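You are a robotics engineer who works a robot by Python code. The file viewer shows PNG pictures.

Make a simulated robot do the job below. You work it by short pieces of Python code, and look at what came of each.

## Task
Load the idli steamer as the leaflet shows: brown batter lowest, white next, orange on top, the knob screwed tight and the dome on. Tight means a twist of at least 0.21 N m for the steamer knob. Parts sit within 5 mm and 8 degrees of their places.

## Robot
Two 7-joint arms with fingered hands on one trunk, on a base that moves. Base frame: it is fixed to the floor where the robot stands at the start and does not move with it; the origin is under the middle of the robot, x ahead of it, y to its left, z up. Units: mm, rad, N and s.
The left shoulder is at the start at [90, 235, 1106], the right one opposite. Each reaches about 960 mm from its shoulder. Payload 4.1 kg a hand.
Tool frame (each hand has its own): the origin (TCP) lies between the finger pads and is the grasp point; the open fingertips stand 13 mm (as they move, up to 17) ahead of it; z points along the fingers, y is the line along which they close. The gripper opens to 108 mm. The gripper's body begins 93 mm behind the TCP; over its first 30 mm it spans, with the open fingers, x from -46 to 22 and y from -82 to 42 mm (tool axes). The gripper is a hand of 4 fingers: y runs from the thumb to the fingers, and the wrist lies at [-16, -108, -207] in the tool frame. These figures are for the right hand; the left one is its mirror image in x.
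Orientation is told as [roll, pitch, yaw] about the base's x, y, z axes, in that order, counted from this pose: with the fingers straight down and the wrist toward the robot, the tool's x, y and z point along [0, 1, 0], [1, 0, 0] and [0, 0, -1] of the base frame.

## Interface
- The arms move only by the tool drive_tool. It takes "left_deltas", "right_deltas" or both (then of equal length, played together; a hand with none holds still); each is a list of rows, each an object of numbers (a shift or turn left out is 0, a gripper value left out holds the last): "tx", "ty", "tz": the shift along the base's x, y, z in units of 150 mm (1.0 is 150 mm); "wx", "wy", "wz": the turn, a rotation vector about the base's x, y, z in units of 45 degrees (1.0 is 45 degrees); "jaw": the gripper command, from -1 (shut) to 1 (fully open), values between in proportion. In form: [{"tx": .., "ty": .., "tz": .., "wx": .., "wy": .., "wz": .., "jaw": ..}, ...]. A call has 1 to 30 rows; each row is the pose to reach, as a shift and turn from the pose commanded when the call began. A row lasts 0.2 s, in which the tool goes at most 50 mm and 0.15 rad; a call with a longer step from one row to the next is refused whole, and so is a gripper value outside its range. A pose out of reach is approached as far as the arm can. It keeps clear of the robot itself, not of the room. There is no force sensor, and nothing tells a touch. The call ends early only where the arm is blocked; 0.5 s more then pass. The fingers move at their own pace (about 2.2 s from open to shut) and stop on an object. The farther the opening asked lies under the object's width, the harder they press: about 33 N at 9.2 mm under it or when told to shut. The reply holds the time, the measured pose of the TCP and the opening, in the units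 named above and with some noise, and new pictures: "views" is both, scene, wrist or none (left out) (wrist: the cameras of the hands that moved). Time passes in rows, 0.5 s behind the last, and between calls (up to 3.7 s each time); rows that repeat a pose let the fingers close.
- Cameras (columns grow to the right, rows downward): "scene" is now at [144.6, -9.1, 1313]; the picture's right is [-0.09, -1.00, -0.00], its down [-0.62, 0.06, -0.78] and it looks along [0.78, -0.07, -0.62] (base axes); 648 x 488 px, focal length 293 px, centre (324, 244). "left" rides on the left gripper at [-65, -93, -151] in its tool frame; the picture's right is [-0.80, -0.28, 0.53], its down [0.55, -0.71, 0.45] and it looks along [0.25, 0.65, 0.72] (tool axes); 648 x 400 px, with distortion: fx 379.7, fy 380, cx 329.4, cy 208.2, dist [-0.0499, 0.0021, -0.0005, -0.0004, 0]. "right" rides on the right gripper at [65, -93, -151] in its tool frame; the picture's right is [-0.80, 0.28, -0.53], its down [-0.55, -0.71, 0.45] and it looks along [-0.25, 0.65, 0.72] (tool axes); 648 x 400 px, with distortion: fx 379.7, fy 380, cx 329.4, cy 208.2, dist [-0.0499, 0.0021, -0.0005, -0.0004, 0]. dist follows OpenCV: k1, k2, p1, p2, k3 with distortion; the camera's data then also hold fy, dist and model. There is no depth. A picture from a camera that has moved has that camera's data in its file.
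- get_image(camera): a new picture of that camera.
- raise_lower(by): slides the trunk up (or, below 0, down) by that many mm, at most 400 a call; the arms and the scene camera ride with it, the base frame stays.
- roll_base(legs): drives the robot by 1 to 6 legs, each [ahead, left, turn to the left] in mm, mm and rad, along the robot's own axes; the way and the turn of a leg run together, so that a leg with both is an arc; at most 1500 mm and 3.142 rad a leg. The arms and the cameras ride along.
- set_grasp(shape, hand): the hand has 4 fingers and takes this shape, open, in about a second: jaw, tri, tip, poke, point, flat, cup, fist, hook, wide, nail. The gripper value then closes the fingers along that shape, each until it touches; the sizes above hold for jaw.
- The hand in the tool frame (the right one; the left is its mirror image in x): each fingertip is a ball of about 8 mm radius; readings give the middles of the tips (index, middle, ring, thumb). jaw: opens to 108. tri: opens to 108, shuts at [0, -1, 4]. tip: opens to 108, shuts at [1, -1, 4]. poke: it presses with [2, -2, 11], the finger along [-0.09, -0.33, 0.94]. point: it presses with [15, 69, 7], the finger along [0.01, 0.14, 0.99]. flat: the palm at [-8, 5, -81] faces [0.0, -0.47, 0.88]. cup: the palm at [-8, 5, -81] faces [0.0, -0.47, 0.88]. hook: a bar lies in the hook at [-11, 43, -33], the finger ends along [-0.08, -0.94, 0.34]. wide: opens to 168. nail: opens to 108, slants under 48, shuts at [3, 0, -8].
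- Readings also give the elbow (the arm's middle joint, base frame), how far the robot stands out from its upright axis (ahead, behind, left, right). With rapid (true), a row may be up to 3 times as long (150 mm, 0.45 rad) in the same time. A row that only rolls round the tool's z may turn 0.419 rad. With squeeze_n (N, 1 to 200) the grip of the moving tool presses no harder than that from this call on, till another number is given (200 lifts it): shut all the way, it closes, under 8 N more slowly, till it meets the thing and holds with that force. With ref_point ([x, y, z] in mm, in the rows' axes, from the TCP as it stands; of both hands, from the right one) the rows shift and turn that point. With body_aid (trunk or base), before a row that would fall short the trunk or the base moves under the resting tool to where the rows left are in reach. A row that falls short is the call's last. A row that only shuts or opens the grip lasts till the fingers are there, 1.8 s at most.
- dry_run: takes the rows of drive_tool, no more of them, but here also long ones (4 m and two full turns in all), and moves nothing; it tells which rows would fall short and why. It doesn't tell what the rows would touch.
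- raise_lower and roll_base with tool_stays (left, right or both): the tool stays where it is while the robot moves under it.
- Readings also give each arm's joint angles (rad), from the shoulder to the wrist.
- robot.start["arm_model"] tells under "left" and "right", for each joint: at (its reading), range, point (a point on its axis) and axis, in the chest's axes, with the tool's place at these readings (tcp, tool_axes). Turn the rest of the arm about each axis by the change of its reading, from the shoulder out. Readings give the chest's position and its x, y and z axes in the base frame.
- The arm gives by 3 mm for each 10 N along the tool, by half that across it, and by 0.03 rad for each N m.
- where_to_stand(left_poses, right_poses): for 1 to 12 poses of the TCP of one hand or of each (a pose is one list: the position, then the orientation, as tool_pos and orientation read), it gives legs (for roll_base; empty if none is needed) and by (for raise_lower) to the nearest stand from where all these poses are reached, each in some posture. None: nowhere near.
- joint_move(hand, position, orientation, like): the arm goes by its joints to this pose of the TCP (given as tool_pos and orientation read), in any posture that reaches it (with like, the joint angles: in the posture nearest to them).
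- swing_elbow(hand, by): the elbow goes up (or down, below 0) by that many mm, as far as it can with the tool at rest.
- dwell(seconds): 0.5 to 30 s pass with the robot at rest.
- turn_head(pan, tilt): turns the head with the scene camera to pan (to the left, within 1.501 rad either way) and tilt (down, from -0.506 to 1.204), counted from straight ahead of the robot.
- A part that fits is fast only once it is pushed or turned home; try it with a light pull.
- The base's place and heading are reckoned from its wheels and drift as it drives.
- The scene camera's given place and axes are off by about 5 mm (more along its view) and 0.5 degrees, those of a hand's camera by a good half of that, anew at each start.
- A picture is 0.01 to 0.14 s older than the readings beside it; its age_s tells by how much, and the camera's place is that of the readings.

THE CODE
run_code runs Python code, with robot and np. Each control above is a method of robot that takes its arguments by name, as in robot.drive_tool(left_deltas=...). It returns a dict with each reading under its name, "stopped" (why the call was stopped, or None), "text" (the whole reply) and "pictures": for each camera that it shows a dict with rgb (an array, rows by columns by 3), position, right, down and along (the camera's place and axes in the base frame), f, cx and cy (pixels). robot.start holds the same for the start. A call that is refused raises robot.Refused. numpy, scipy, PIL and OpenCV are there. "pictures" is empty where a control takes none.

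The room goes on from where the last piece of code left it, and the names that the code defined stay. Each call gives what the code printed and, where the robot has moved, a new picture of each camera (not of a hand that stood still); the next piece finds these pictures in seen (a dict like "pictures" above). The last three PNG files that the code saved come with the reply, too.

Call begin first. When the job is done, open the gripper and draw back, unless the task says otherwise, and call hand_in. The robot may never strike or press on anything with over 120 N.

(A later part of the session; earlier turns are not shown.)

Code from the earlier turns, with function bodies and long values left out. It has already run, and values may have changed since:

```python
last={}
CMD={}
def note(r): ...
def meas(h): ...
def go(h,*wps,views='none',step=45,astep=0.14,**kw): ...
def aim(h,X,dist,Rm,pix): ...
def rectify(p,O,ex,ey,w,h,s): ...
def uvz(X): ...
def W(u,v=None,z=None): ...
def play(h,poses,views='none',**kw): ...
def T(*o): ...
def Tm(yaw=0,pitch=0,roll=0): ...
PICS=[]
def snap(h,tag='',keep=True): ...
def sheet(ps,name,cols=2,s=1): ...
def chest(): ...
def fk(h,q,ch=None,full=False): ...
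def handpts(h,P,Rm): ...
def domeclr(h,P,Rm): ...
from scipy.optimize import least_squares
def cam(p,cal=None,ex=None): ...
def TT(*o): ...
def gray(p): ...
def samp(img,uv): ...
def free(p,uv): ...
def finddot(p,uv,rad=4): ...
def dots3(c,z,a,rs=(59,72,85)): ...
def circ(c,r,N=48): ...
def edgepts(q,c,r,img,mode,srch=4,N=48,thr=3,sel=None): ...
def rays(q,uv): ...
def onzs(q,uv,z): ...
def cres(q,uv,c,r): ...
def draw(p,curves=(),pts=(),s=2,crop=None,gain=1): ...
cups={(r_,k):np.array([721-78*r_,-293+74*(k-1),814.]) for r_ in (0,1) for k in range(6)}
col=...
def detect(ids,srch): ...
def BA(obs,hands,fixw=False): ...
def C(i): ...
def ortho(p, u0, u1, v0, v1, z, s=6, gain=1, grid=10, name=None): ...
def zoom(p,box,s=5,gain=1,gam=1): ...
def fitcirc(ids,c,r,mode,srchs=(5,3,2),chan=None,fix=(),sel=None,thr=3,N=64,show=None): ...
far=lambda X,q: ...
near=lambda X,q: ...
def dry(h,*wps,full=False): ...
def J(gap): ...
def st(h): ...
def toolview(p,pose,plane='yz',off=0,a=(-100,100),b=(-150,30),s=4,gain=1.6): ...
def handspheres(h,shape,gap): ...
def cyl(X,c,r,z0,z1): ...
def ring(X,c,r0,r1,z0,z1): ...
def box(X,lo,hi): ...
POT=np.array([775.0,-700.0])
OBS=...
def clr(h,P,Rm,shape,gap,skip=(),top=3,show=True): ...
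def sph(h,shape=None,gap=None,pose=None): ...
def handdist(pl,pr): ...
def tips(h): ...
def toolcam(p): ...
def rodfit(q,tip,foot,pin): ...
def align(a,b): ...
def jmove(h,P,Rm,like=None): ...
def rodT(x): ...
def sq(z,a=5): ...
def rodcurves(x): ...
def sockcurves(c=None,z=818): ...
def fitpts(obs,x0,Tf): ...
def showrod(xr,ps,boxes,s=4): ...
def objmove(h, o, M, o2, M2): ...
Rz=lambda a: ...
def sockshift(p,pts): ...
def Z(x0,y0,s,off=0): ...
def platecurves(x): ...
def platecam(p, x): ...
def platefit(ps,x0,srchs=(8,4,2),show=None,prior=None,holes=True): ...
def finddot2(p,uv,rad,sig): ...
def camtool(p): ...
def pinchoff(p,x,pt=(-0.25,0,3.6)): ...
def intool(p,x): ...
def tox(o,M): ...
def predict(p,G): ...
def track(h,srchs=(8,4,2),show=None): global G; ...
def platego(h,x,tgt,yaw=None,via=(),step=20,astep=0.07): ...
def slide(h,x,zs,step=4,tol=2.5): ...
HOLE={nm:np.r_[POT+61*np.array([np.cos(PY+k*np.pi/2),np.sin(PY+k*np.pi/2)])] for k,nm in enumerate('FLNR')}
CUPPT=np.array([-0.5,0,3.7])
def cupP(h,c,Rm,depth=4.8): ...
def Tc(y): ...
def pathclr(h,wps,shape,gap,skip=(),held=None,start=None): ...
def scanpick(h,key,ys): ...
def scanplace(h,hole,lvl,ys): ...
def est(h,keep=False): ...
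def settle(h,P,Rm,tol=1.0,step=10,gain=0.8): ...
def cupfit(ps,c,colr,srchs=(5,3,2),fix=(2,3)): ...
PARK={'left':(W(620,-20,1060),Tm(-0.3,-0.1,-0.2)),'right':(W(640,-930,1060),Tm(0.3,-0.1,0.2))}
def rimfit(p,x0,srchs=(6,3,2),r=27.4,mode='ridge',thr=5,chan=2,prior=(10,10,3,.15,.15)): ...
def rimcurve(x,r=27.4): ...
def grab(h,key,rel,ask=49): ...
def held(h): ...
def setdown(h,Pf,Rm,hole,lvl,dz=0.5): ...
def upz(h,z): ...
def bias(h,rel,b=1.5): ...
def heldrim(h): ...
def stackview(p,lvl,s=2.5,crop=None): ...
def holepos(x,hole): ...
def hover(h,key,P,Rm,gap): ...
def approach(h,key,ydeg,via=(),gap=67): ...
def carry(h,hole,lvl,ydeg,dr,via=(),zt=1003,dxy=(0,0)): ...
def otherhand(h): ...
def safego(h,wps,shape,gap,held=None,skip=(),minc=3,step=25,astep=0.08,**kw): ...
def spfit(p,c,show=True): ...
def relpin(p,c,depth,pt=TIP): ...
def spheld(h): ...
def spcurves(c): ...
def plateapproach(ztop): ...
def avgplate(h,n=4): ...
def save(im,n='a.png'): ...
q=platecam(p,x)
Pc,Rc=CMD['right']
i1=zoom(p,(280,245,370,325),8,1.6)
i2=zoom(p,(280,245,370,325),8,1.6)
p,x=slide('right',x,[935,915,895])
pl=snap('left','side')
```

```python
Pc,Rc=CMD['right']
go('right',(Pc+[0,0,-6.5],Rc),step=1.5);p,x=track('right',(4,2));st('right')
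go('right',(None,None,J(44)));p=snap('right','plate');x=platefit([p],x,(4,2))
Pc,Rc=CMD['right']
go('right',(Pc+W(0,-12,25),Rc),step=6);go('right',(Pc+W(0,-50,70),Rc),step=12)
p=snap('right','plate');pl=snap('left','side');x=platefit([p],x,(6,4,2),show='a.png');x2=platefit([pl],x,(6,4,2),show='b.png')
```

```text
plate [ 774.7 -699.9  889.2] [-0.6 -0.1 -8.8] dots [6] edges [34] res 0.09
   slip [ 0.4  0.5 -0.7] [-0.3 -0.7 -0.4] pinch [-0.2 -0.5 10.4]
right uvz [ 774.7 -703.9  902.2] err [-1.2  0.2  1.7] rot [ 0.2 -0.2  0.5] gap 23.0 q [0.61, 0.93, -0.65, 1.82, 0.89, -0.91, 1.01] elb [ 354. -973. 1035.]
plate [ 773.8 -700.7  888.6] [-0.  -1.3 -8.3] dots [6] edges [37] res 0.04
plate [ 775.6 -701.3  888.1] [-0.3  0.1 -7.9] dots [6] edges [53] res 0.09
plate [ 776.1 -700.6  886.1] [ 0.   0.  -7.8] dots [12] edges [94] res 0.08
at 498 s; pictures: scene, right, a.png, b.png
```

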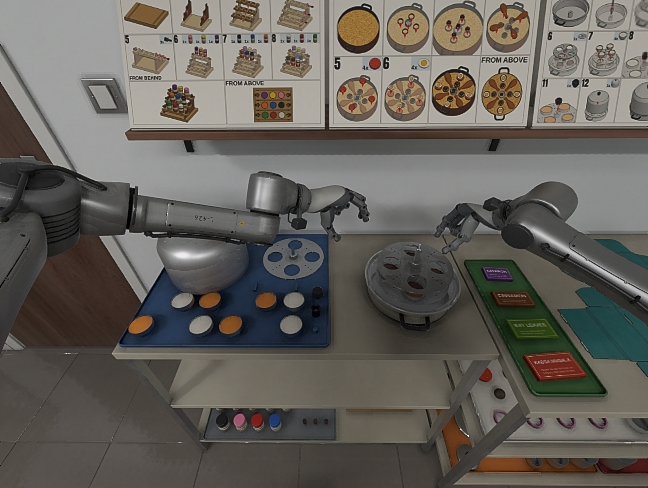

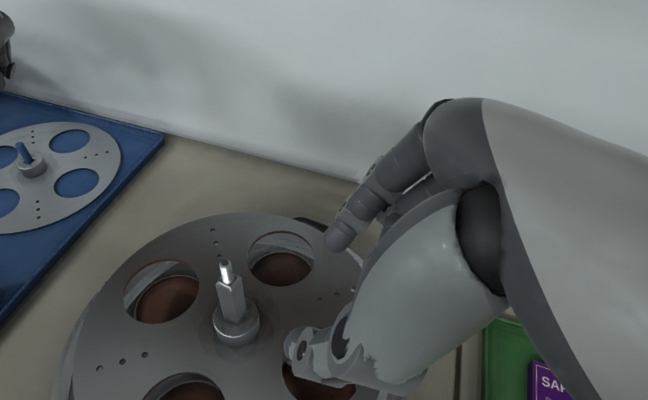

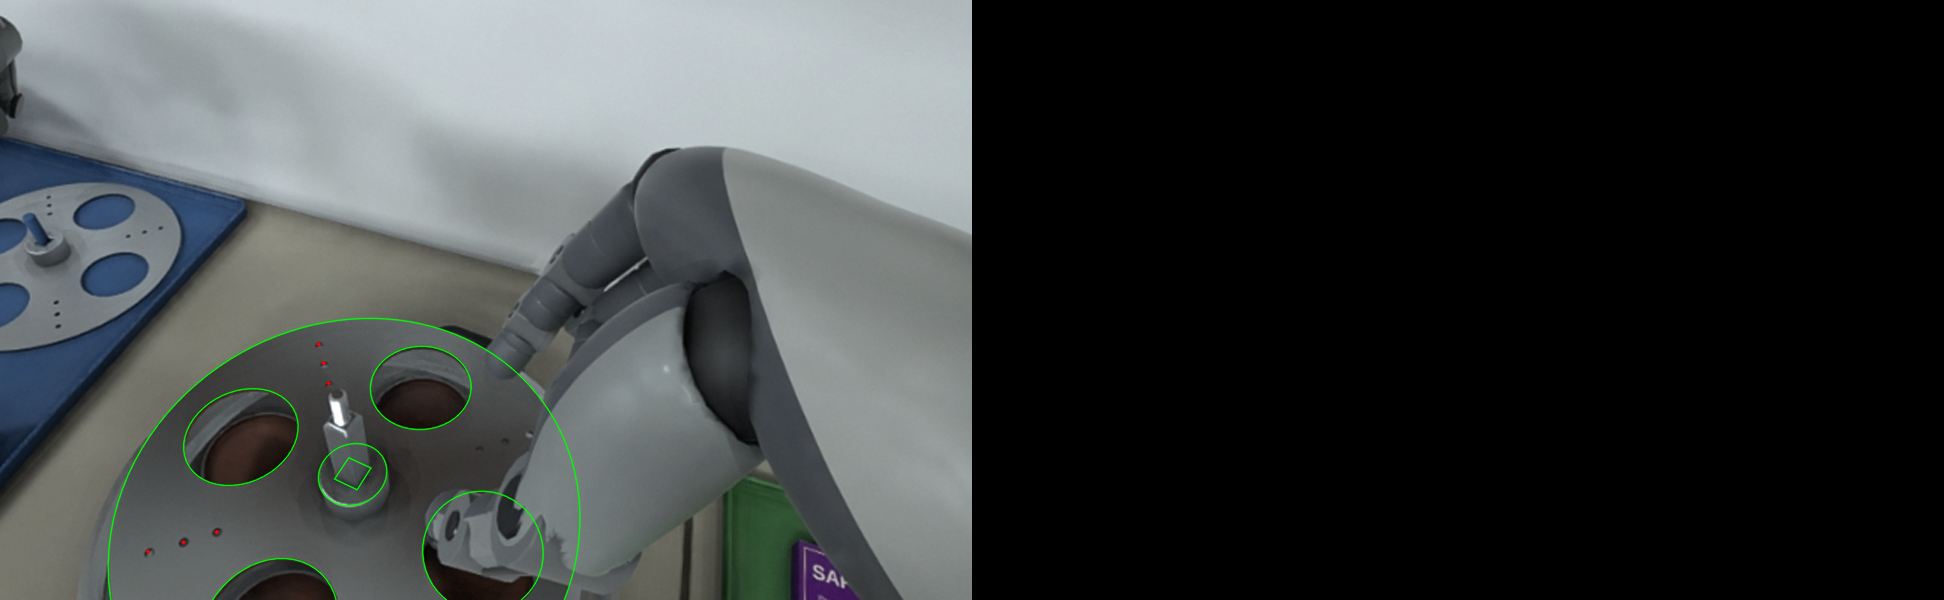

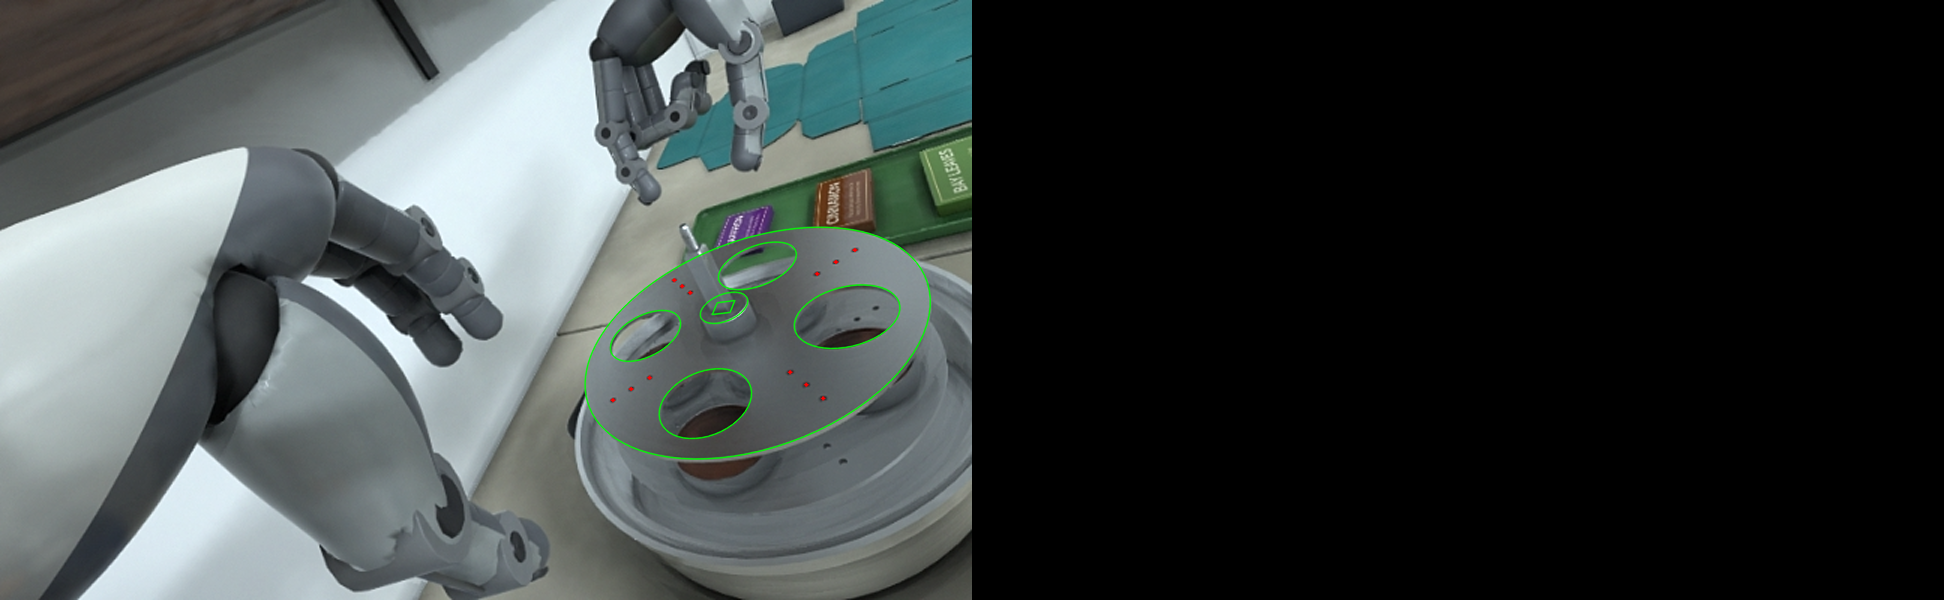

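```python
PLZ=[843.7,887.7]
def setholes(c,yaw):
    for i,k in enumerate('FLNR'): HOLE[k]=np.array(c,float)+61*np.array([np.cos(yaw+i*np.pi/2),np.sin(yaw+i*np.pi/2)])
setholes((775.5,-700.6),np.radians(-8.0));print(HOLE)
OBS['p2']=lambda X:np.minimum(cyl(X,POT,99,884,887.7),cyl(X,POT,14,884,902.7))
OBS['plates']=lambda X:cyl(X,(921,-356.6),99,785,788.5);OBS['phub']=lambda X:np.minimum(cyl(X,(921,-356.6),14,785,804),cyl(X,(921,-356.6),5,785,831))
for k in [(0,0),(1,0)]: print(k,cups[k],col[k]);scanpick('right',k,range(-60,76,15))
for k in [(0,4),(1,3)]: print(k,cups[k],col[k]);scanpick('left',k,range(-75,61,15))
for hl,h,ys in [('F','right',range(10,66,5)),('R','right',range(-30,31,10)),('N','left',range(-125,-70,10)),('L','left',range(-40,21,10))]:
    print(hl);scanplace(h,hl,1,ys)
```

```text
{'F': array([ 835.9, -709.1]), 'L': array([ 784. , -640.2]), 'N': array([ 715.1, -692.1]), 'R': array([ 767., -761.])}
(0, 0) [ 720.7 -374.5  814.7] w
-60 [('knob', 4.42943037837572)] -45 [('knob', 3.5767415051645592)] -30 [('cup10', 6.368141340093123)] -15 [('cup10', 0.13212731005411094)] 0 [('cup10', -0.4888445731228179)] 15 [('cup10', 4.776726647207214)] 30 [('cup10', 13.863473286472301)] 45 [('sp0', 6.999284843161382)] 60 [('cup01', -0.4102089416256707)] 75 [('cup01', -4.507818111559933)] 
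(1, 0) [ 642.7 -373.9  814.7] w
-60 [('sp0', 14.209325562310038)] -45 [('cup00', 10.610493927267793)] -30 [('cup00', 1.7051018708706582)] -15 [('cup00', -2.321824003542509)] 0 [('cup00', -2.498888882565133)] 15 [('cup00', -3.7458569175678216)] 30 [('cup00', 0.9559877006905602)] 45 [('cup00', 11.111370263627965)] 60 [('cup01', 21.3736159854895)] 75 [('cup01', 27.343785614065304)] 
(0, 4) [724.  -71.3 814.7] w
-75 [('dome', -9.29991965726451)] -60 [('dome', -10.4313744440081)] -45 [('dome', -16.78636895361106)] -30 [('dome', -25.457934057136015)] -15 [('dome', -27.996772939556976)] 0 [('dome', -23.79112267351219)] 15 [('dome', -15.920936204402537)] 30 [('dome', -9.879568575619317)] 45 [('dome', -0.05965501699184017)] 60 [('cup03', 11.227584302636691)] 
(1, 3) [ 645.2 -146.2  814.7] w
-75 [('cup12', -4.29601653499417)] -60 [('cup12', 0.30112240906282217)] -45 [('cup12', 9.531742608177346)] -30 [('cup03', 0.41405383568603504)] -15 [('cup03', -3.810859113485689)] 0 [('cup03', -2.1565094001128964)] 15 [('cup03', -2.226765948048974)] 30 [('cup03', 2.2145176500015946)] 45 [('cup03', 11.35533368367173)] 60 [('cup12', 11.359654181924933)] 
F
10 ('rod', 5.7) 15 ('rod', 9.6) 20 ('rod', 13.6) 25 ('rod', 17.8) 30 ('rod', 21.2) 35 ('rod', 24.7) 40 ('shelf', 27.4) 45 ('shelf', 19.8) 50 ('shelf', 11.7) 55 ('shelf', 3.1) 60 ('shelf', -5.8) 65 ('shelf', -15.0) 
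R
-30 ('c0R', 33.9) -20 ('c0R', 33.9) -10 ('c0R', 33.9) 0 ('c0R', 33.9) 10 ('c0R', 34.0) 20 ('s1', 28.0) 30 ('s1', 21.4) 
N
-125 ('shelf', -4.7) -115 ('shelf', 10.8) -105 ('rod', 18.6) -95 ('rod', 18.7) -85 ('rod', 16.9) -75 ('rod', 13.2) 
L
-40 ('s1', 24.6) -30 ('s1', 31.3) -20 ('c0L', 34.5) -10 ('c0L', 34.4) 0 ('c0L', 34.4) 10 ('c0L', 34.4) 20 ('c0L', 34.4)
at 498 s; pictures: none, as the robot has not moved
```

```python
safego('left',[(W(680,-400,1080),Tm(-0.5,-0.2)),PARK['left']],'tri',68);st('left')
safego('right',[upz('right',1020),(W(680,-700,1040),Tc(np.radians(30)))],'tip',44)
note(robot.set_grasp(shape='tri',hand='right'));st('right')
key=(0,0);h='right'
P,Rm,off,p,c,rel=approach(h,key,30,via=[(W(660,-520,1020),Tc(np.radians(30)))])
print(c);save(draw(p,[circ(c[:3],27.4)],[],2.4,(150,120,470,400),gain=1.3))
```

```text
path clr [('shelf', 86.6), ('p2', 136.8), ('dome', 143.4)]
every row is in reach
left uvz [ 639.1 -128.8 1058. ] err [-0.9  1.2 -2. ] rot [-0.1 -0.2 -0.4] gap 68.0 q [1.76, 1.73, -1.98, 2.33, 1.02, -0.54, 1.02] elb [ 252.  132. 1346.]
path clr [('rod', 51.3), ('p2', 79.2), ('shelf', 92.6)]
every row is in reach
right uvz [ 679.6 -699.2 1040.7] err [-0.4  0.8  0.7] rot [-0.2 -0.4  0.5] gap 104.0 q [0.86, 1.2, -0.69, 2.21, 1.14, -1.21, 0.61] elb [  362. -1015.  1160.]
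path clr [('rod', 83.3), ('p2', 132.6), ('shelf', 137.0)]
every row is in reach
right uvz [ 719.5 -373.1  962.4] err [-1.   1.  -1.2] rot [-0.1 -0.3  0.5] gap 67.7 q [1.14, 0.42, -1.09, 1.81, 0.68, -1.36, 0.96] elb [ 514. -760. 1087.]
path clr [('cup00', 25.0), ('cup10', 29.7), ('sp0', 32.6)]
every row is in reach
[ 719.9 -374.   814.7   27.4] n [13] med res 0.18
cup from pinch [ -0.2   0.4 -35.7] cmd offset [ 0.8 -2.7  2. ]
[ 719.9 -374.   814.7   27.4]
at 516 s; pictures: scene, right, left, a.png
```

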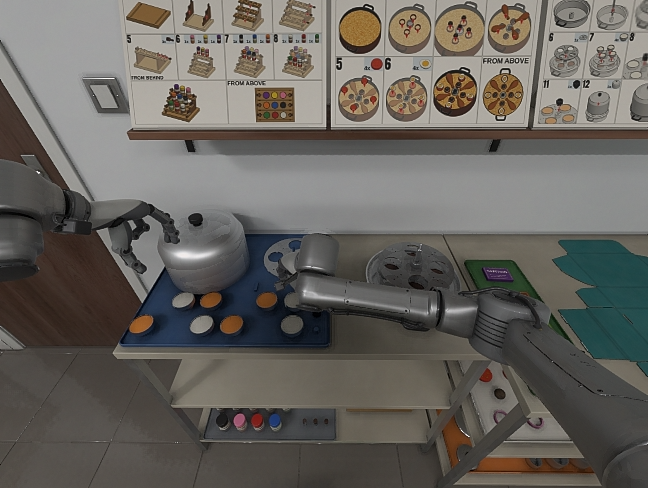

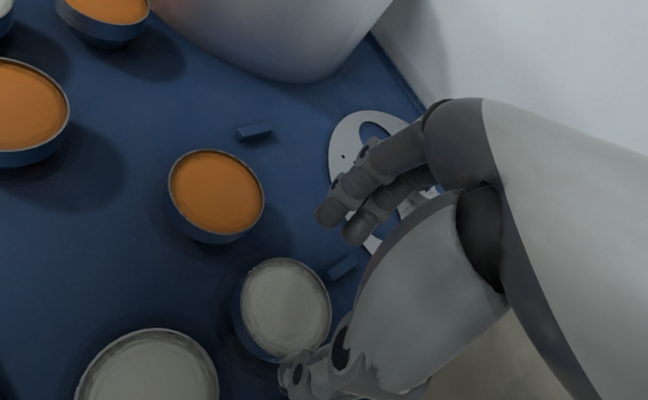

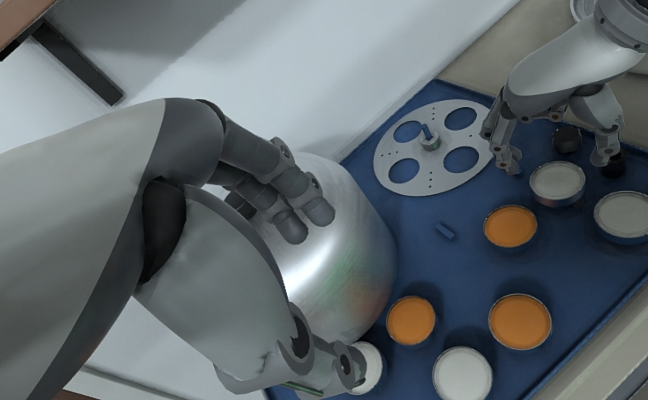

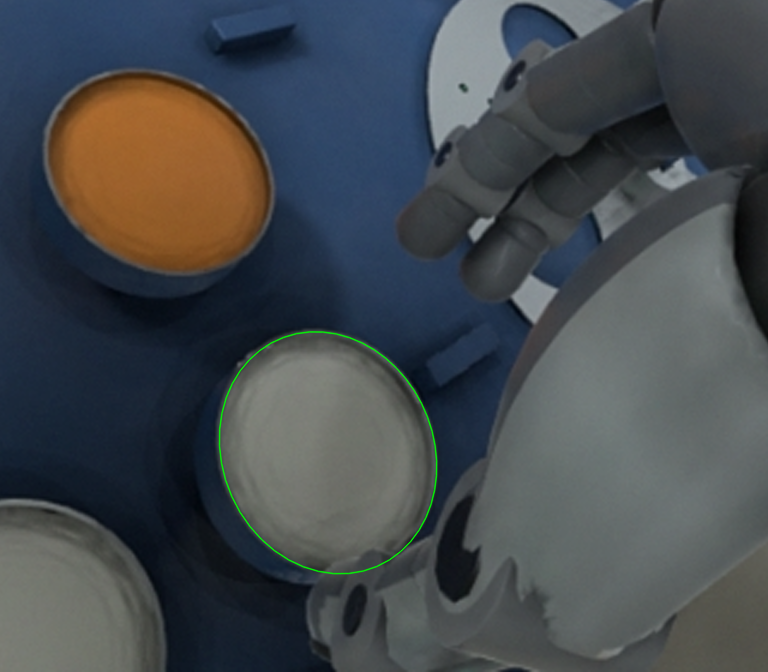

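```python
p0,p,x,e,dr=grab(h,key,bias(h,rel,1.2));print(x,dr)
sheet([zoom(p0,(200,170,420,400),3,1.5),draw(p,[circ(x[:3],27.4)],[],3,(200,170,420,400),gain=1.5)],'a.png')
```

```text
gap 49.1 [[8.9, 30.4, 4.5], [-10.0, 32.1, 4.1], [-27.8, -7.6, -64.8], [-2.5, -33.5, 3.8]]
few pts
   rim from pinch [2.2 0.1 5.1] gap 50.3
[ 720.6 -372.1  869.1    0.1   -0.1] [2.2 0.1 5.1]
at 521 s; pictures: scene, right, a.png
```

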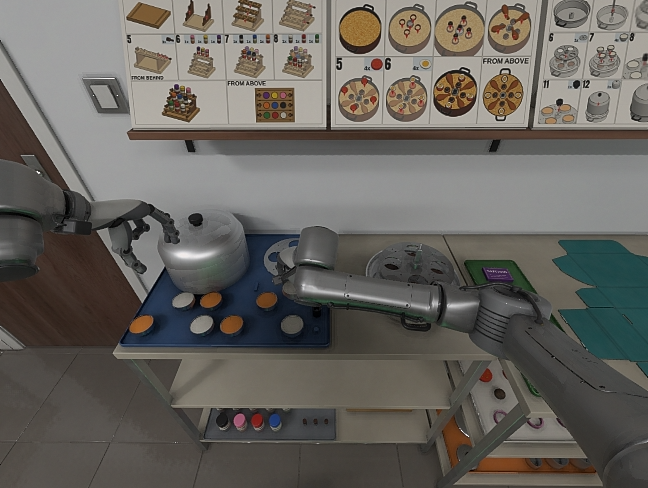

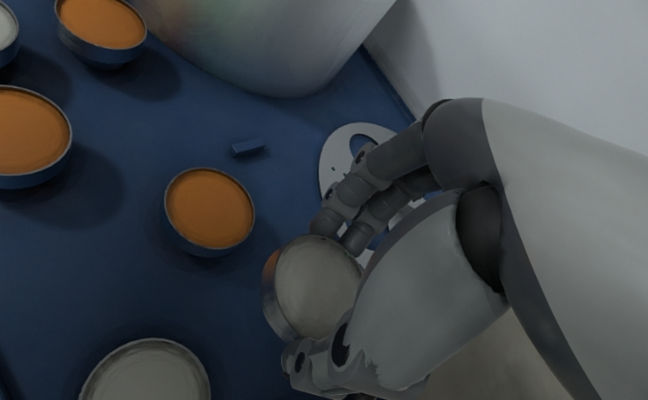

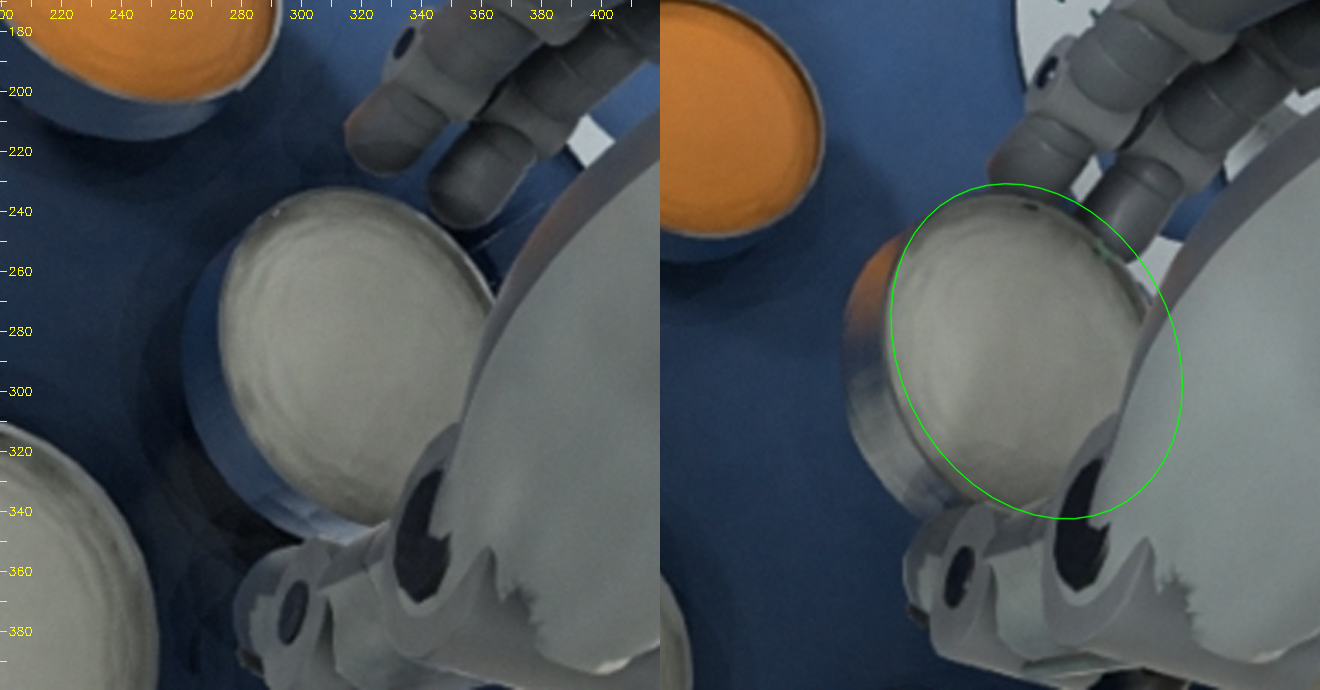

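```python
Pt,Rt=camtool(p);pin=Pt+Rt@CUPPT
sheet([draw(p,[circ(pin+[0,0,4.8],28),circ(pin+[0,0,4.8-12],28)],[],5,(240,210,400,370),gain=1.6),zoom(p,(240,210,400,370),5,1.6)],'a.png')
```

```text
at 521 s; pictures: a.png
```

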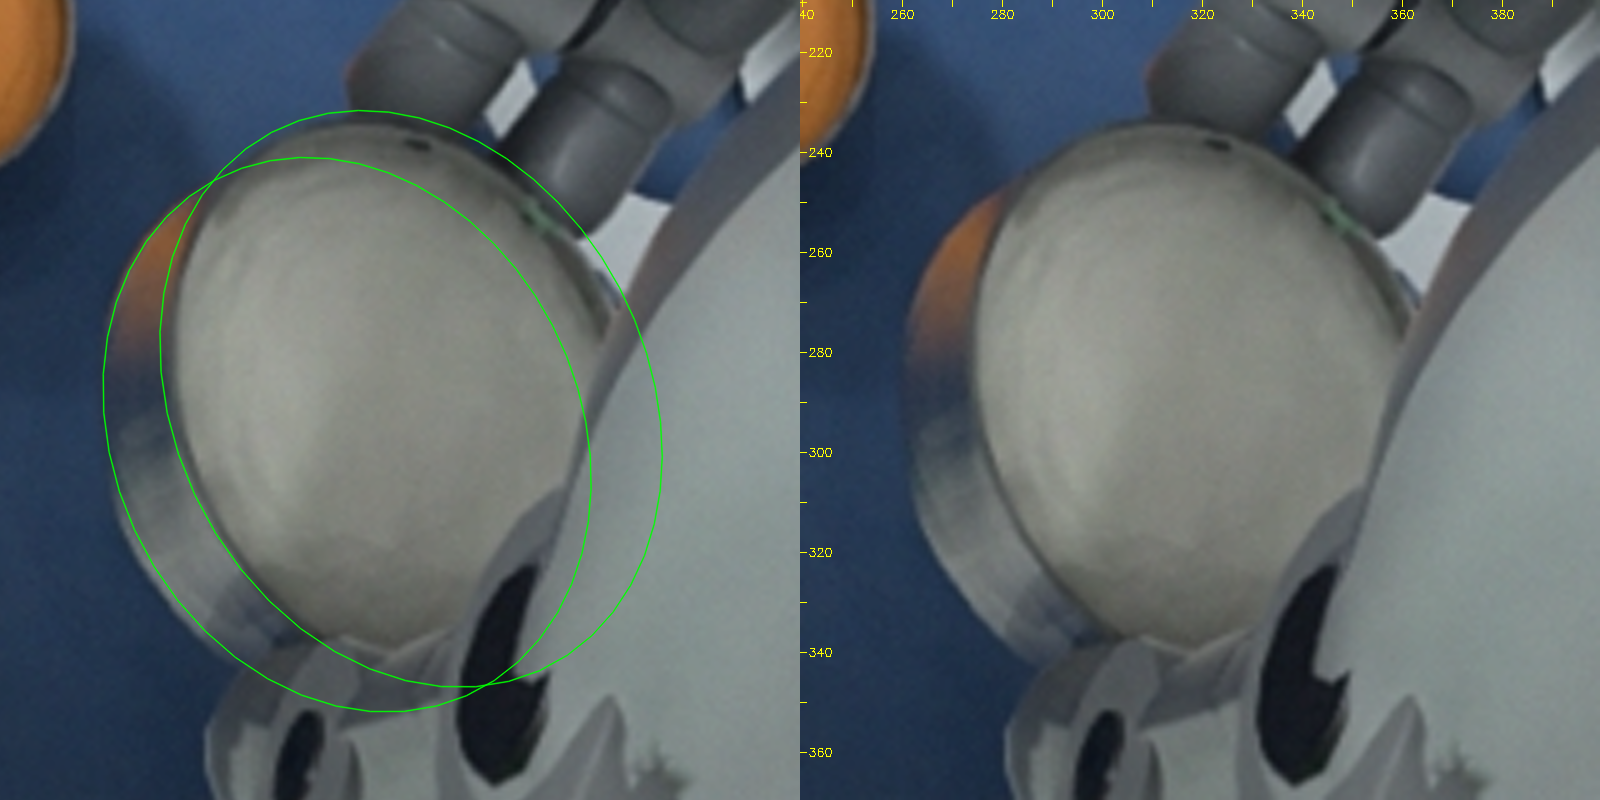

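```python
rimpts=np.array([(273.5,280),(275.5,262),(284,245.5),(296,236.5),(310,233.7),(325,235.5),(340,243),(352,255.5),(361,270),(276.3,303),(285,322),(297,335.5)],float)
bandpts=np.array([(260.5,290),(263,268),(270,255),(264,314),(273,331),(283,341)],float)
x0=np.array([*(pin+[0,0,4.8]),0,0])
f=lambda y:np.r_[cres(platecam(p,[*y,0]),rimpts,np.zeros(3),28),cres(platecam(p,[*y,0]),bandpts,np.array([0,0,-12.]),28),0.1*(y-x0)/[5,5,3,.05,.05]]
s=least_squares(f,x0,x_scale=[1,1,1,.02,.02]);print(s.x[:3]-pin,np.degrees(s.x[3:]),np.round(s.fun,2))
print(last['right_fingertips'])
```

```text
[-0.7 -0.8  4.2] [3.9 2.4] [-0.3  0.1  0.2  0.  -0.3 -0.1  0.2 -0.1 -0.   0.1  0.1 -0.2 -0.5  0.1  0.2  0.2  0.2 -0.1 -0.  -0.  -0.   0.1  0.1]
[[9.9, 30.8, 3.6], [-8.5, 33.0, 5.1], [-26.7, -7.1, -66.2], [-3.0, -35.9, 3.5]]
at 521 s; pictures: none, as the robot has not moved
```

```python
dr=s.x[:3]-pin
Pf,Rm=carry('right','F',1,35,dr,via=[upz('right',960),(W(720,-520,1003),CMD['right'][1])],zt=1003)
p=snap('right','cup');x=platefit([p],[*POT,PLZ[1],0,0,np.radians(-8)],(6,4,2))
Pt,Rt=camtool(p);print('cup',Pt+Rt@CUPPT+dr,'hole',holepos(x,'F'))
save(draw(p,platecurves(x),[],2.4,gain=1.5))
```

```text
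path clr [('rod', 29.1), ('shelf', 32.5), ('cup01', 48.2)]
every row is in reach
right uvz [ 835.  -708.1 1003.6] err [-1.1 -0.3  0.6] rot [-0.1 -0.   0.2] gap 50.5 q [1.06, 0.95, -0.83, 1.59, 1.27, -1.09, 0.16] elb [ 446. -940. 1150.]
path clr [('rod', 27.0), ('shelf', 33.6), ('s1', 34.7)]
every row is in reach
plate [ 775.1 -700.2  888.6] [-0.6  0.2 -8.2] dots [5] edges [48] res 0.11
cup [ 835.8 -708.7  926.8] hole [ 835.5 -709.   888.4]
at 530 s; pictures: scene, right, a.png
```

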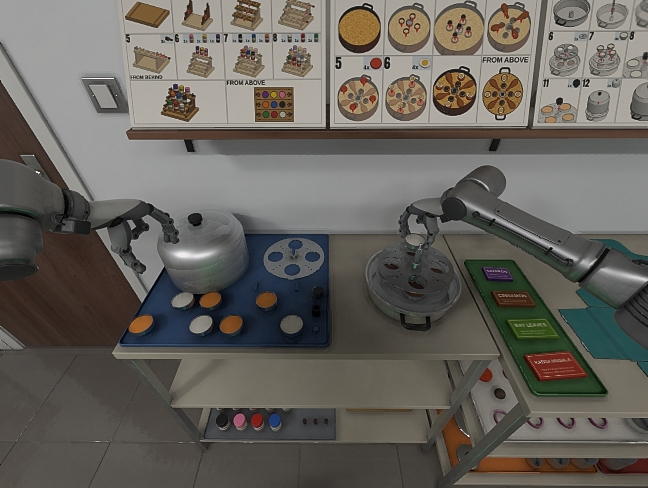

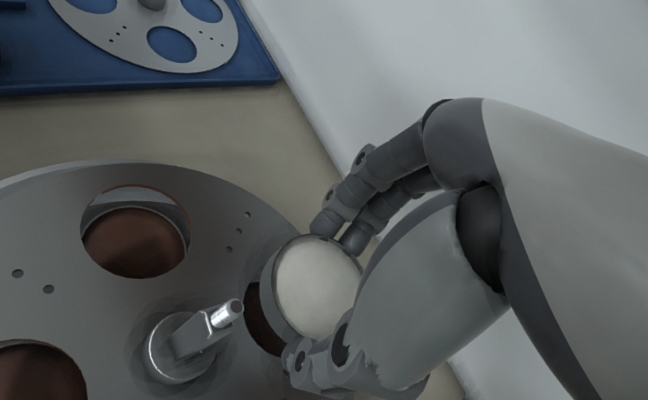

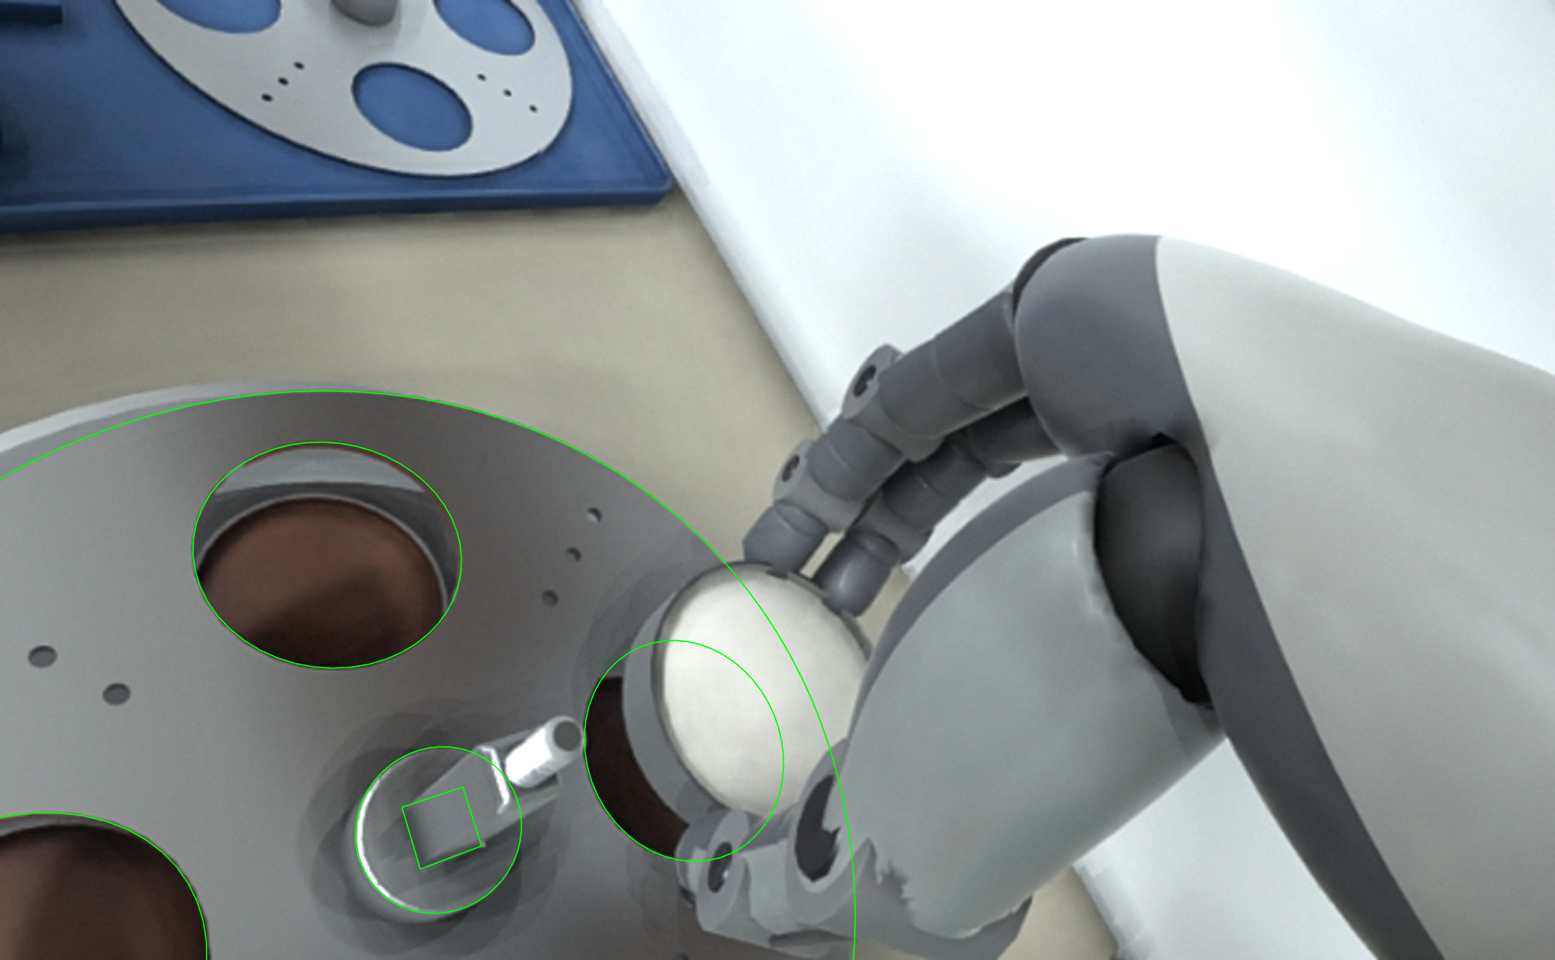

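```python
ims=setdown('right',Pf,Rm,'F',1,dz=1.0);sheet(ims,'a.png',3)
p=PICS[-1];x=platefit([p],x,(6,4,2))
```

```text
err [ 0.3  1.8 -0.9]
plate [ 775.  -699.3  886.2] [ 0.9  2.1 -8.7] dots [5] edges [52] res 0.08
at 535 s; pictures: scene, right, a.png
```

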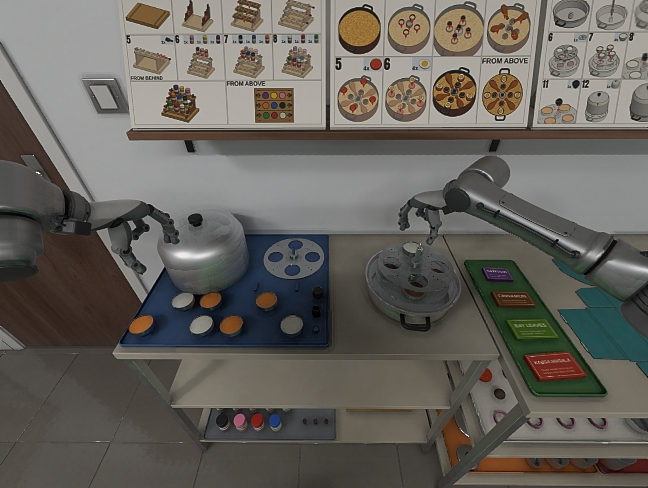

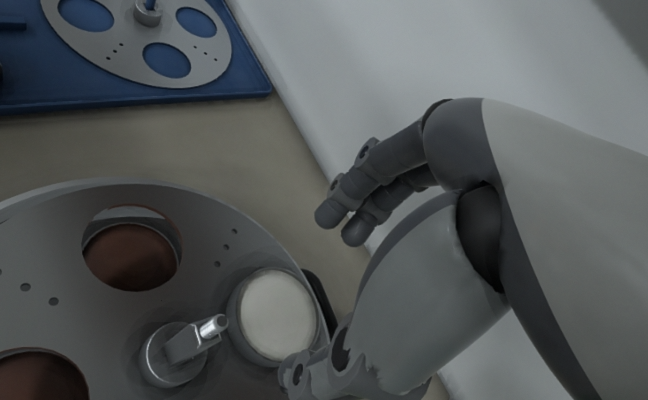

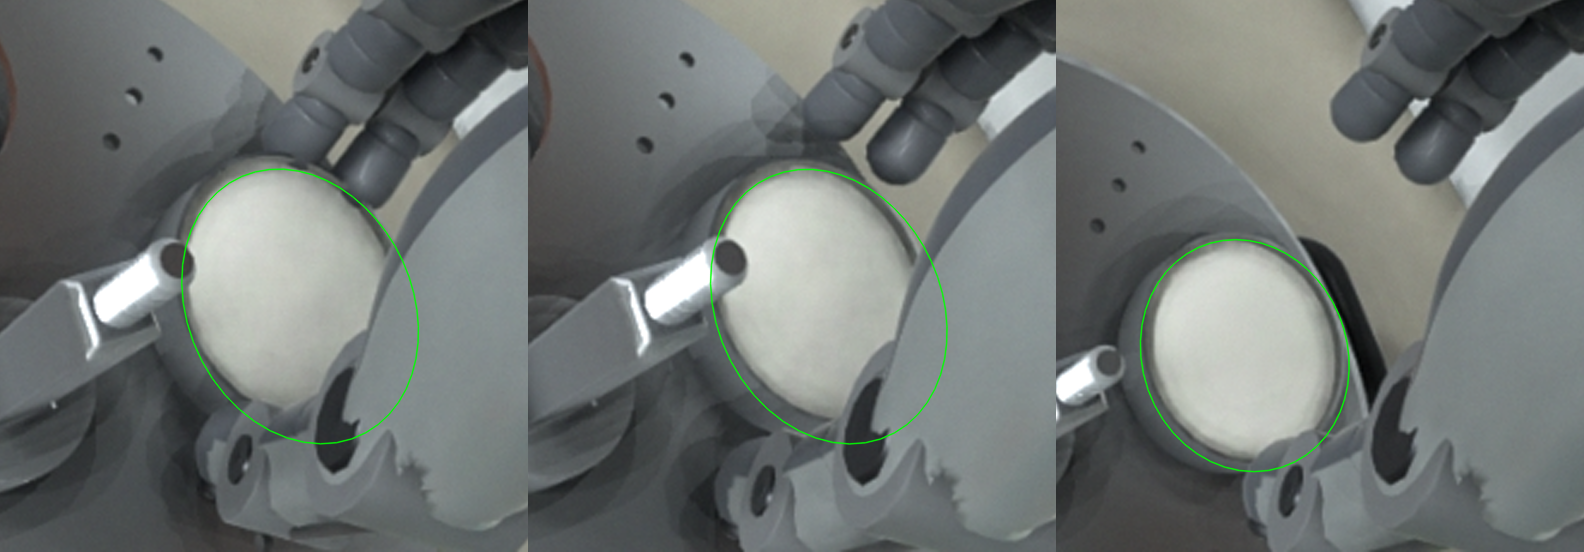

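```python
key=(1,0);h='right';scanpick(h,key,range(-30,76,15))
P,Rm,off,p,c,rel=approach(h,key,15,via=[upz(h,1010),(W(700,-520,1010),Tc(np.radians(20)))])
print(c);save(draw(p,[circ(c[:3],27.4)],[],2.4,(150,120,470,400),gain=1.3))
```

```text
-30 [('sp0', 12.390042124964708)] -15 [('sp0', 20.41329757975506)] 0 [('sp0', 31.511328909473782)] 15 [('cup01', 29.170108685222317)] 30 [('cup01', 25.40707661459583)] 45 [('cup01', 21.887399252237778)] 60 [('cup01', 21.3736159854895)] 75 [('cup01', 27.343785614065304)] 
path clr [('shelf', 28.7), ('rod', 33.1), ('c1F', 47.9)]
every row is in reach
right uvz [ 641.4 -373.6  962.4] err [-1.  -0.2 -1.2] rot [-0.3 -0.   0.1] gap 67.2 q [1.12, 0.39, -1.17, 2.04, 0.55, -1.69, 1.38] elb [ 511. -747. 1073.]
path clr [('cup10', 25.0), ('cup01', 43.0), ('floor', 51.2)]
every row is in reach
[ 642.3 -374.1  814.7   27.4] n [20] med res 0.09
cup from pinch [  0.1  -1.  -35.1] cmd offset [0. 0. 0.]
[ 642.3 -374.1  814.7   27.4]
at 544 s; pictures: scene, right, a.png
```

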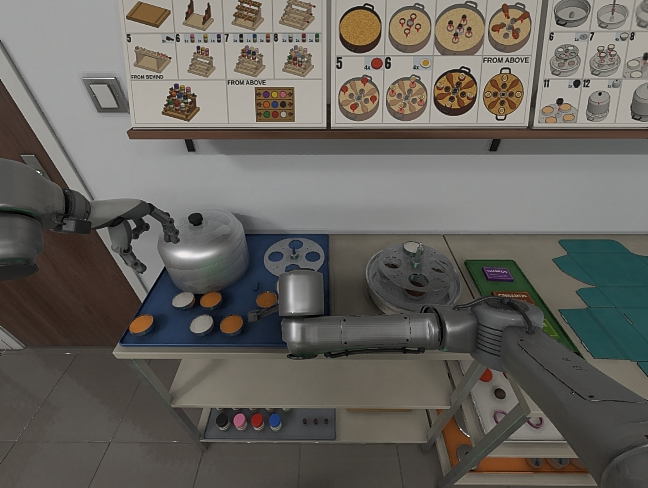

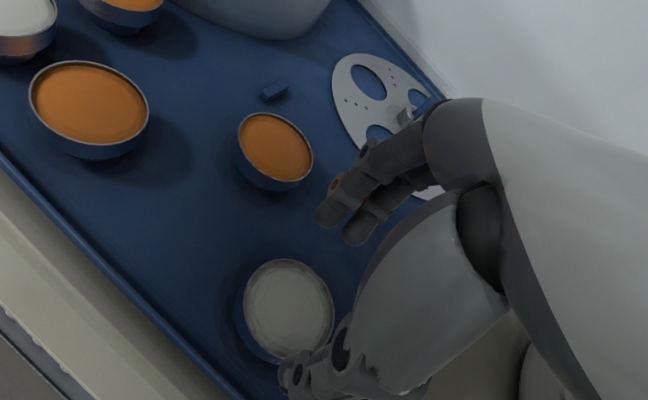

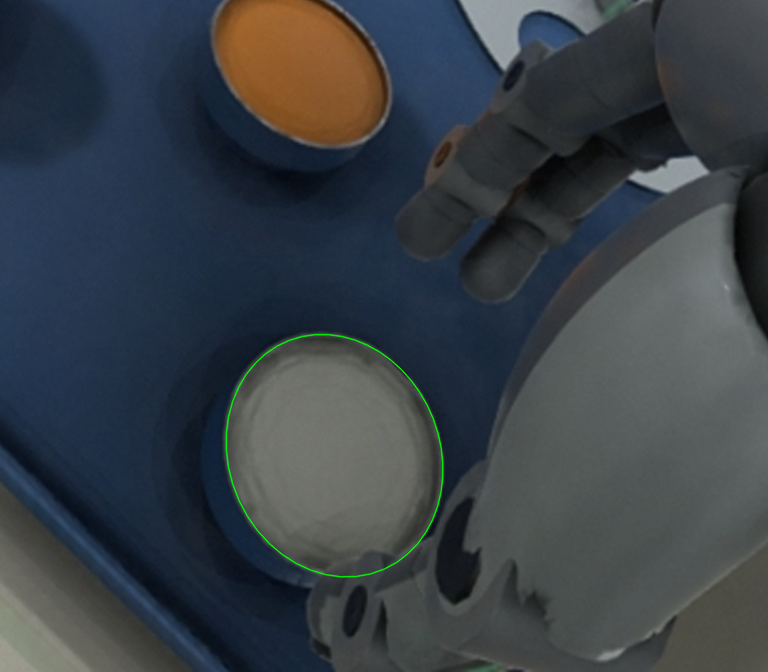

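```python
def heldview(h,p,dr=(0,0,4.8)):
    Pt,Rt=camtool(p);pin=Pt+Rt@(CUPPT*([1,1,1] if h=='right' else [-1,1,1]))+dr
    bx=(240,210,400,370) if h=='right' else (258,210,418,370)
    return [draw(p,[circ(pin,28),circ(pin-[0,0,12],28)],[],5,bx,gain=1.6),zoom(p,bx,5,1.6)]
p0,p,x,e,dr=grab(h,key,bias(h,rel,1.2)+[0,0,-0.5]);print(x,dr)
sheet(heldview(h,p),'a.png')
```

```text
gap 48.8 [[9.5, 32.1, 3.7], [-9.4, 32.9, 4.8], [-27.6, -7.3, -65.3], [-2.7, -32.9, 3.0]]
few pts
   rim from pinch [-0.5  0.1  5. ] gap 49.7
[ 640.8 -372.4  868.5    0.1   -0. ] [-0.5  0.1  5. ]
at 549 s; pictures: scene, right, a.png
```

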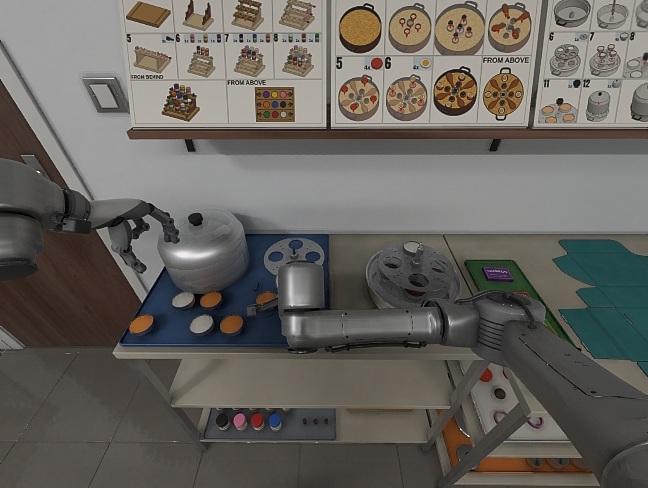

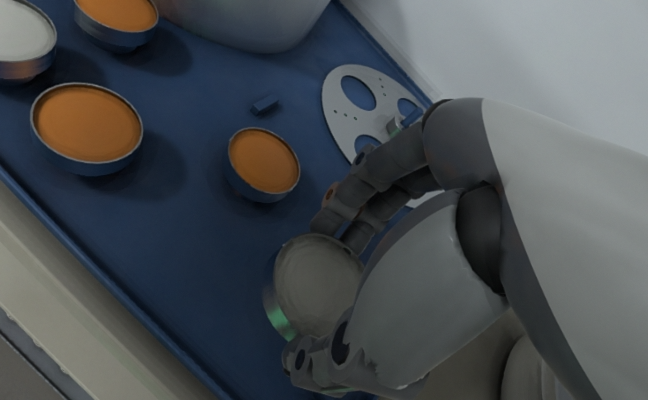

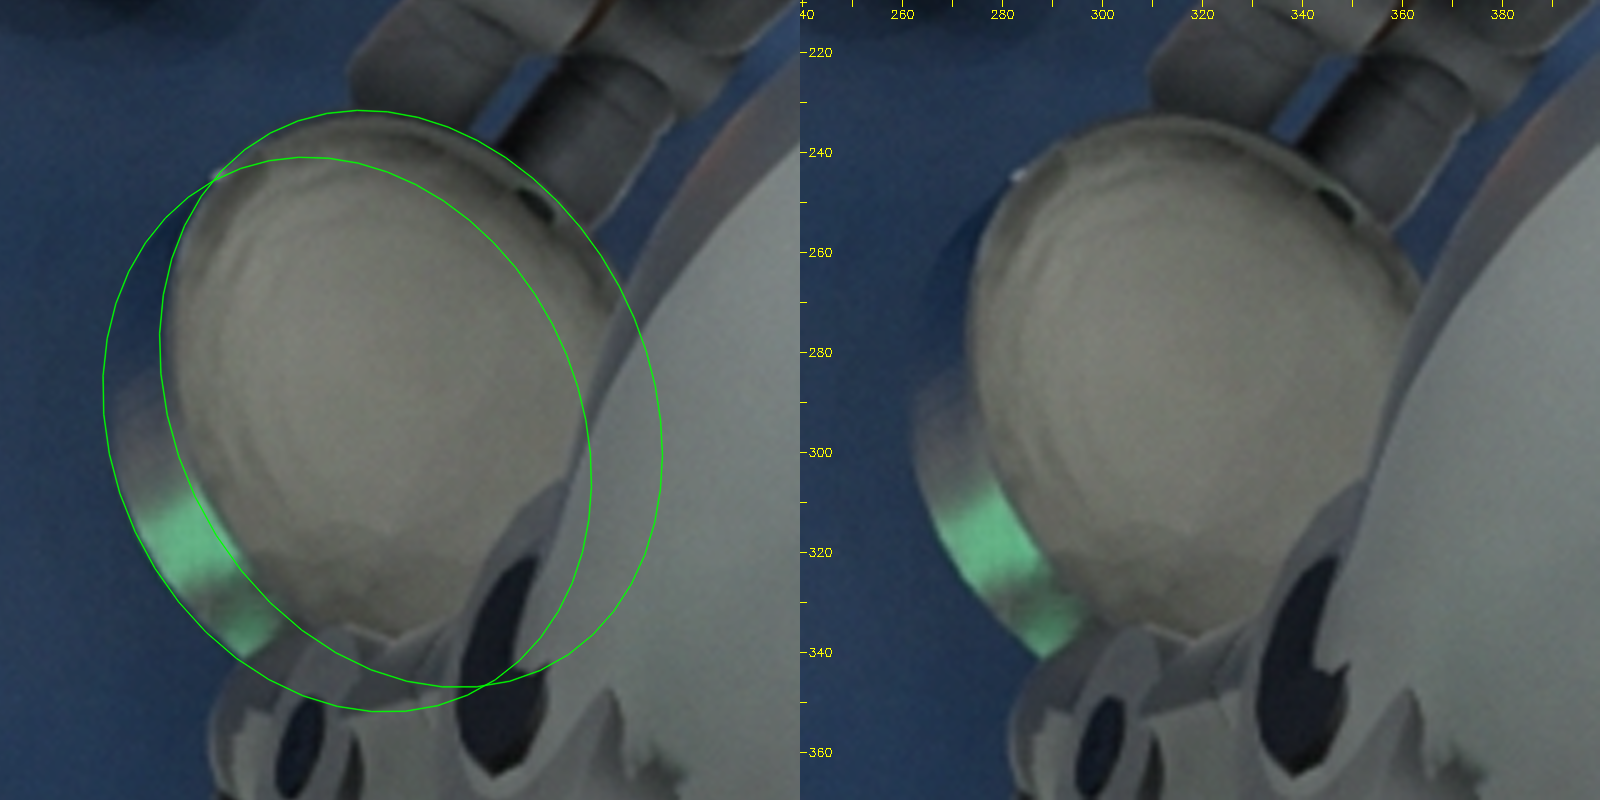

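```python
dr=np.array([0,-0.5,4.6])
Pf,Rm=carry('right','R',1,-5,dr,via=[upz('right',960),(W(660,-520,1003),Tc(np.radians(10))),(W(690,-720,1003),Tc(np.radians(-5)))],zt=1003)
def hovercheck(h,hole,lvl,dr,yaw=-8.3):
    p=snap(h,'cup');x=platefit([p],[*POT,PLZ[lvl],0,0,np.radians(yaw)],(8,4,2))
    Pt,Rt=camtool(p);c=Pt+Rt@(CUPPT*([1,1,1] if h=='right' else [-1,1,1]))+dr;hp=holepos(x,hole);print('cup',c,'hole',hp,'hole-cup',hp-c)
    save(draw(p,platecurves(x),[],2.2,gain=1.5));return p,x,hp-c
p,x,d=hovercheck('right','R',1,dr)
```

```text
path clr [('rod', 37.9), ('floor', 62.4), ('sp0', 63.3)]
every row is in reach
right uvz [ 765.9 -759.7 1002.2] err [-1.3  0.3 -0.8] rot [-0.3 -0.   0.4] gap 49.6 q [0.88, 1.06, -0.79, 1.96, 0.79, -1.39, 1.06] elb [ 396. -981. 1126.]
path clr [('rod', 25.1), ('c1F', 28.7), ('s1', 33.3)]
every row is in reach
plate [ 776.5 -701.4  889.6] [ 0.2  3.5 -7.7] dots [8] edges [58] res 0.15
cup [ 765.8 -761.   927.8] hole [ 768.3 -761.8  889.9] hole-cup [  2.5  -0.8 -37.9]
at 557 s; pictures: scene, right, a.png
```

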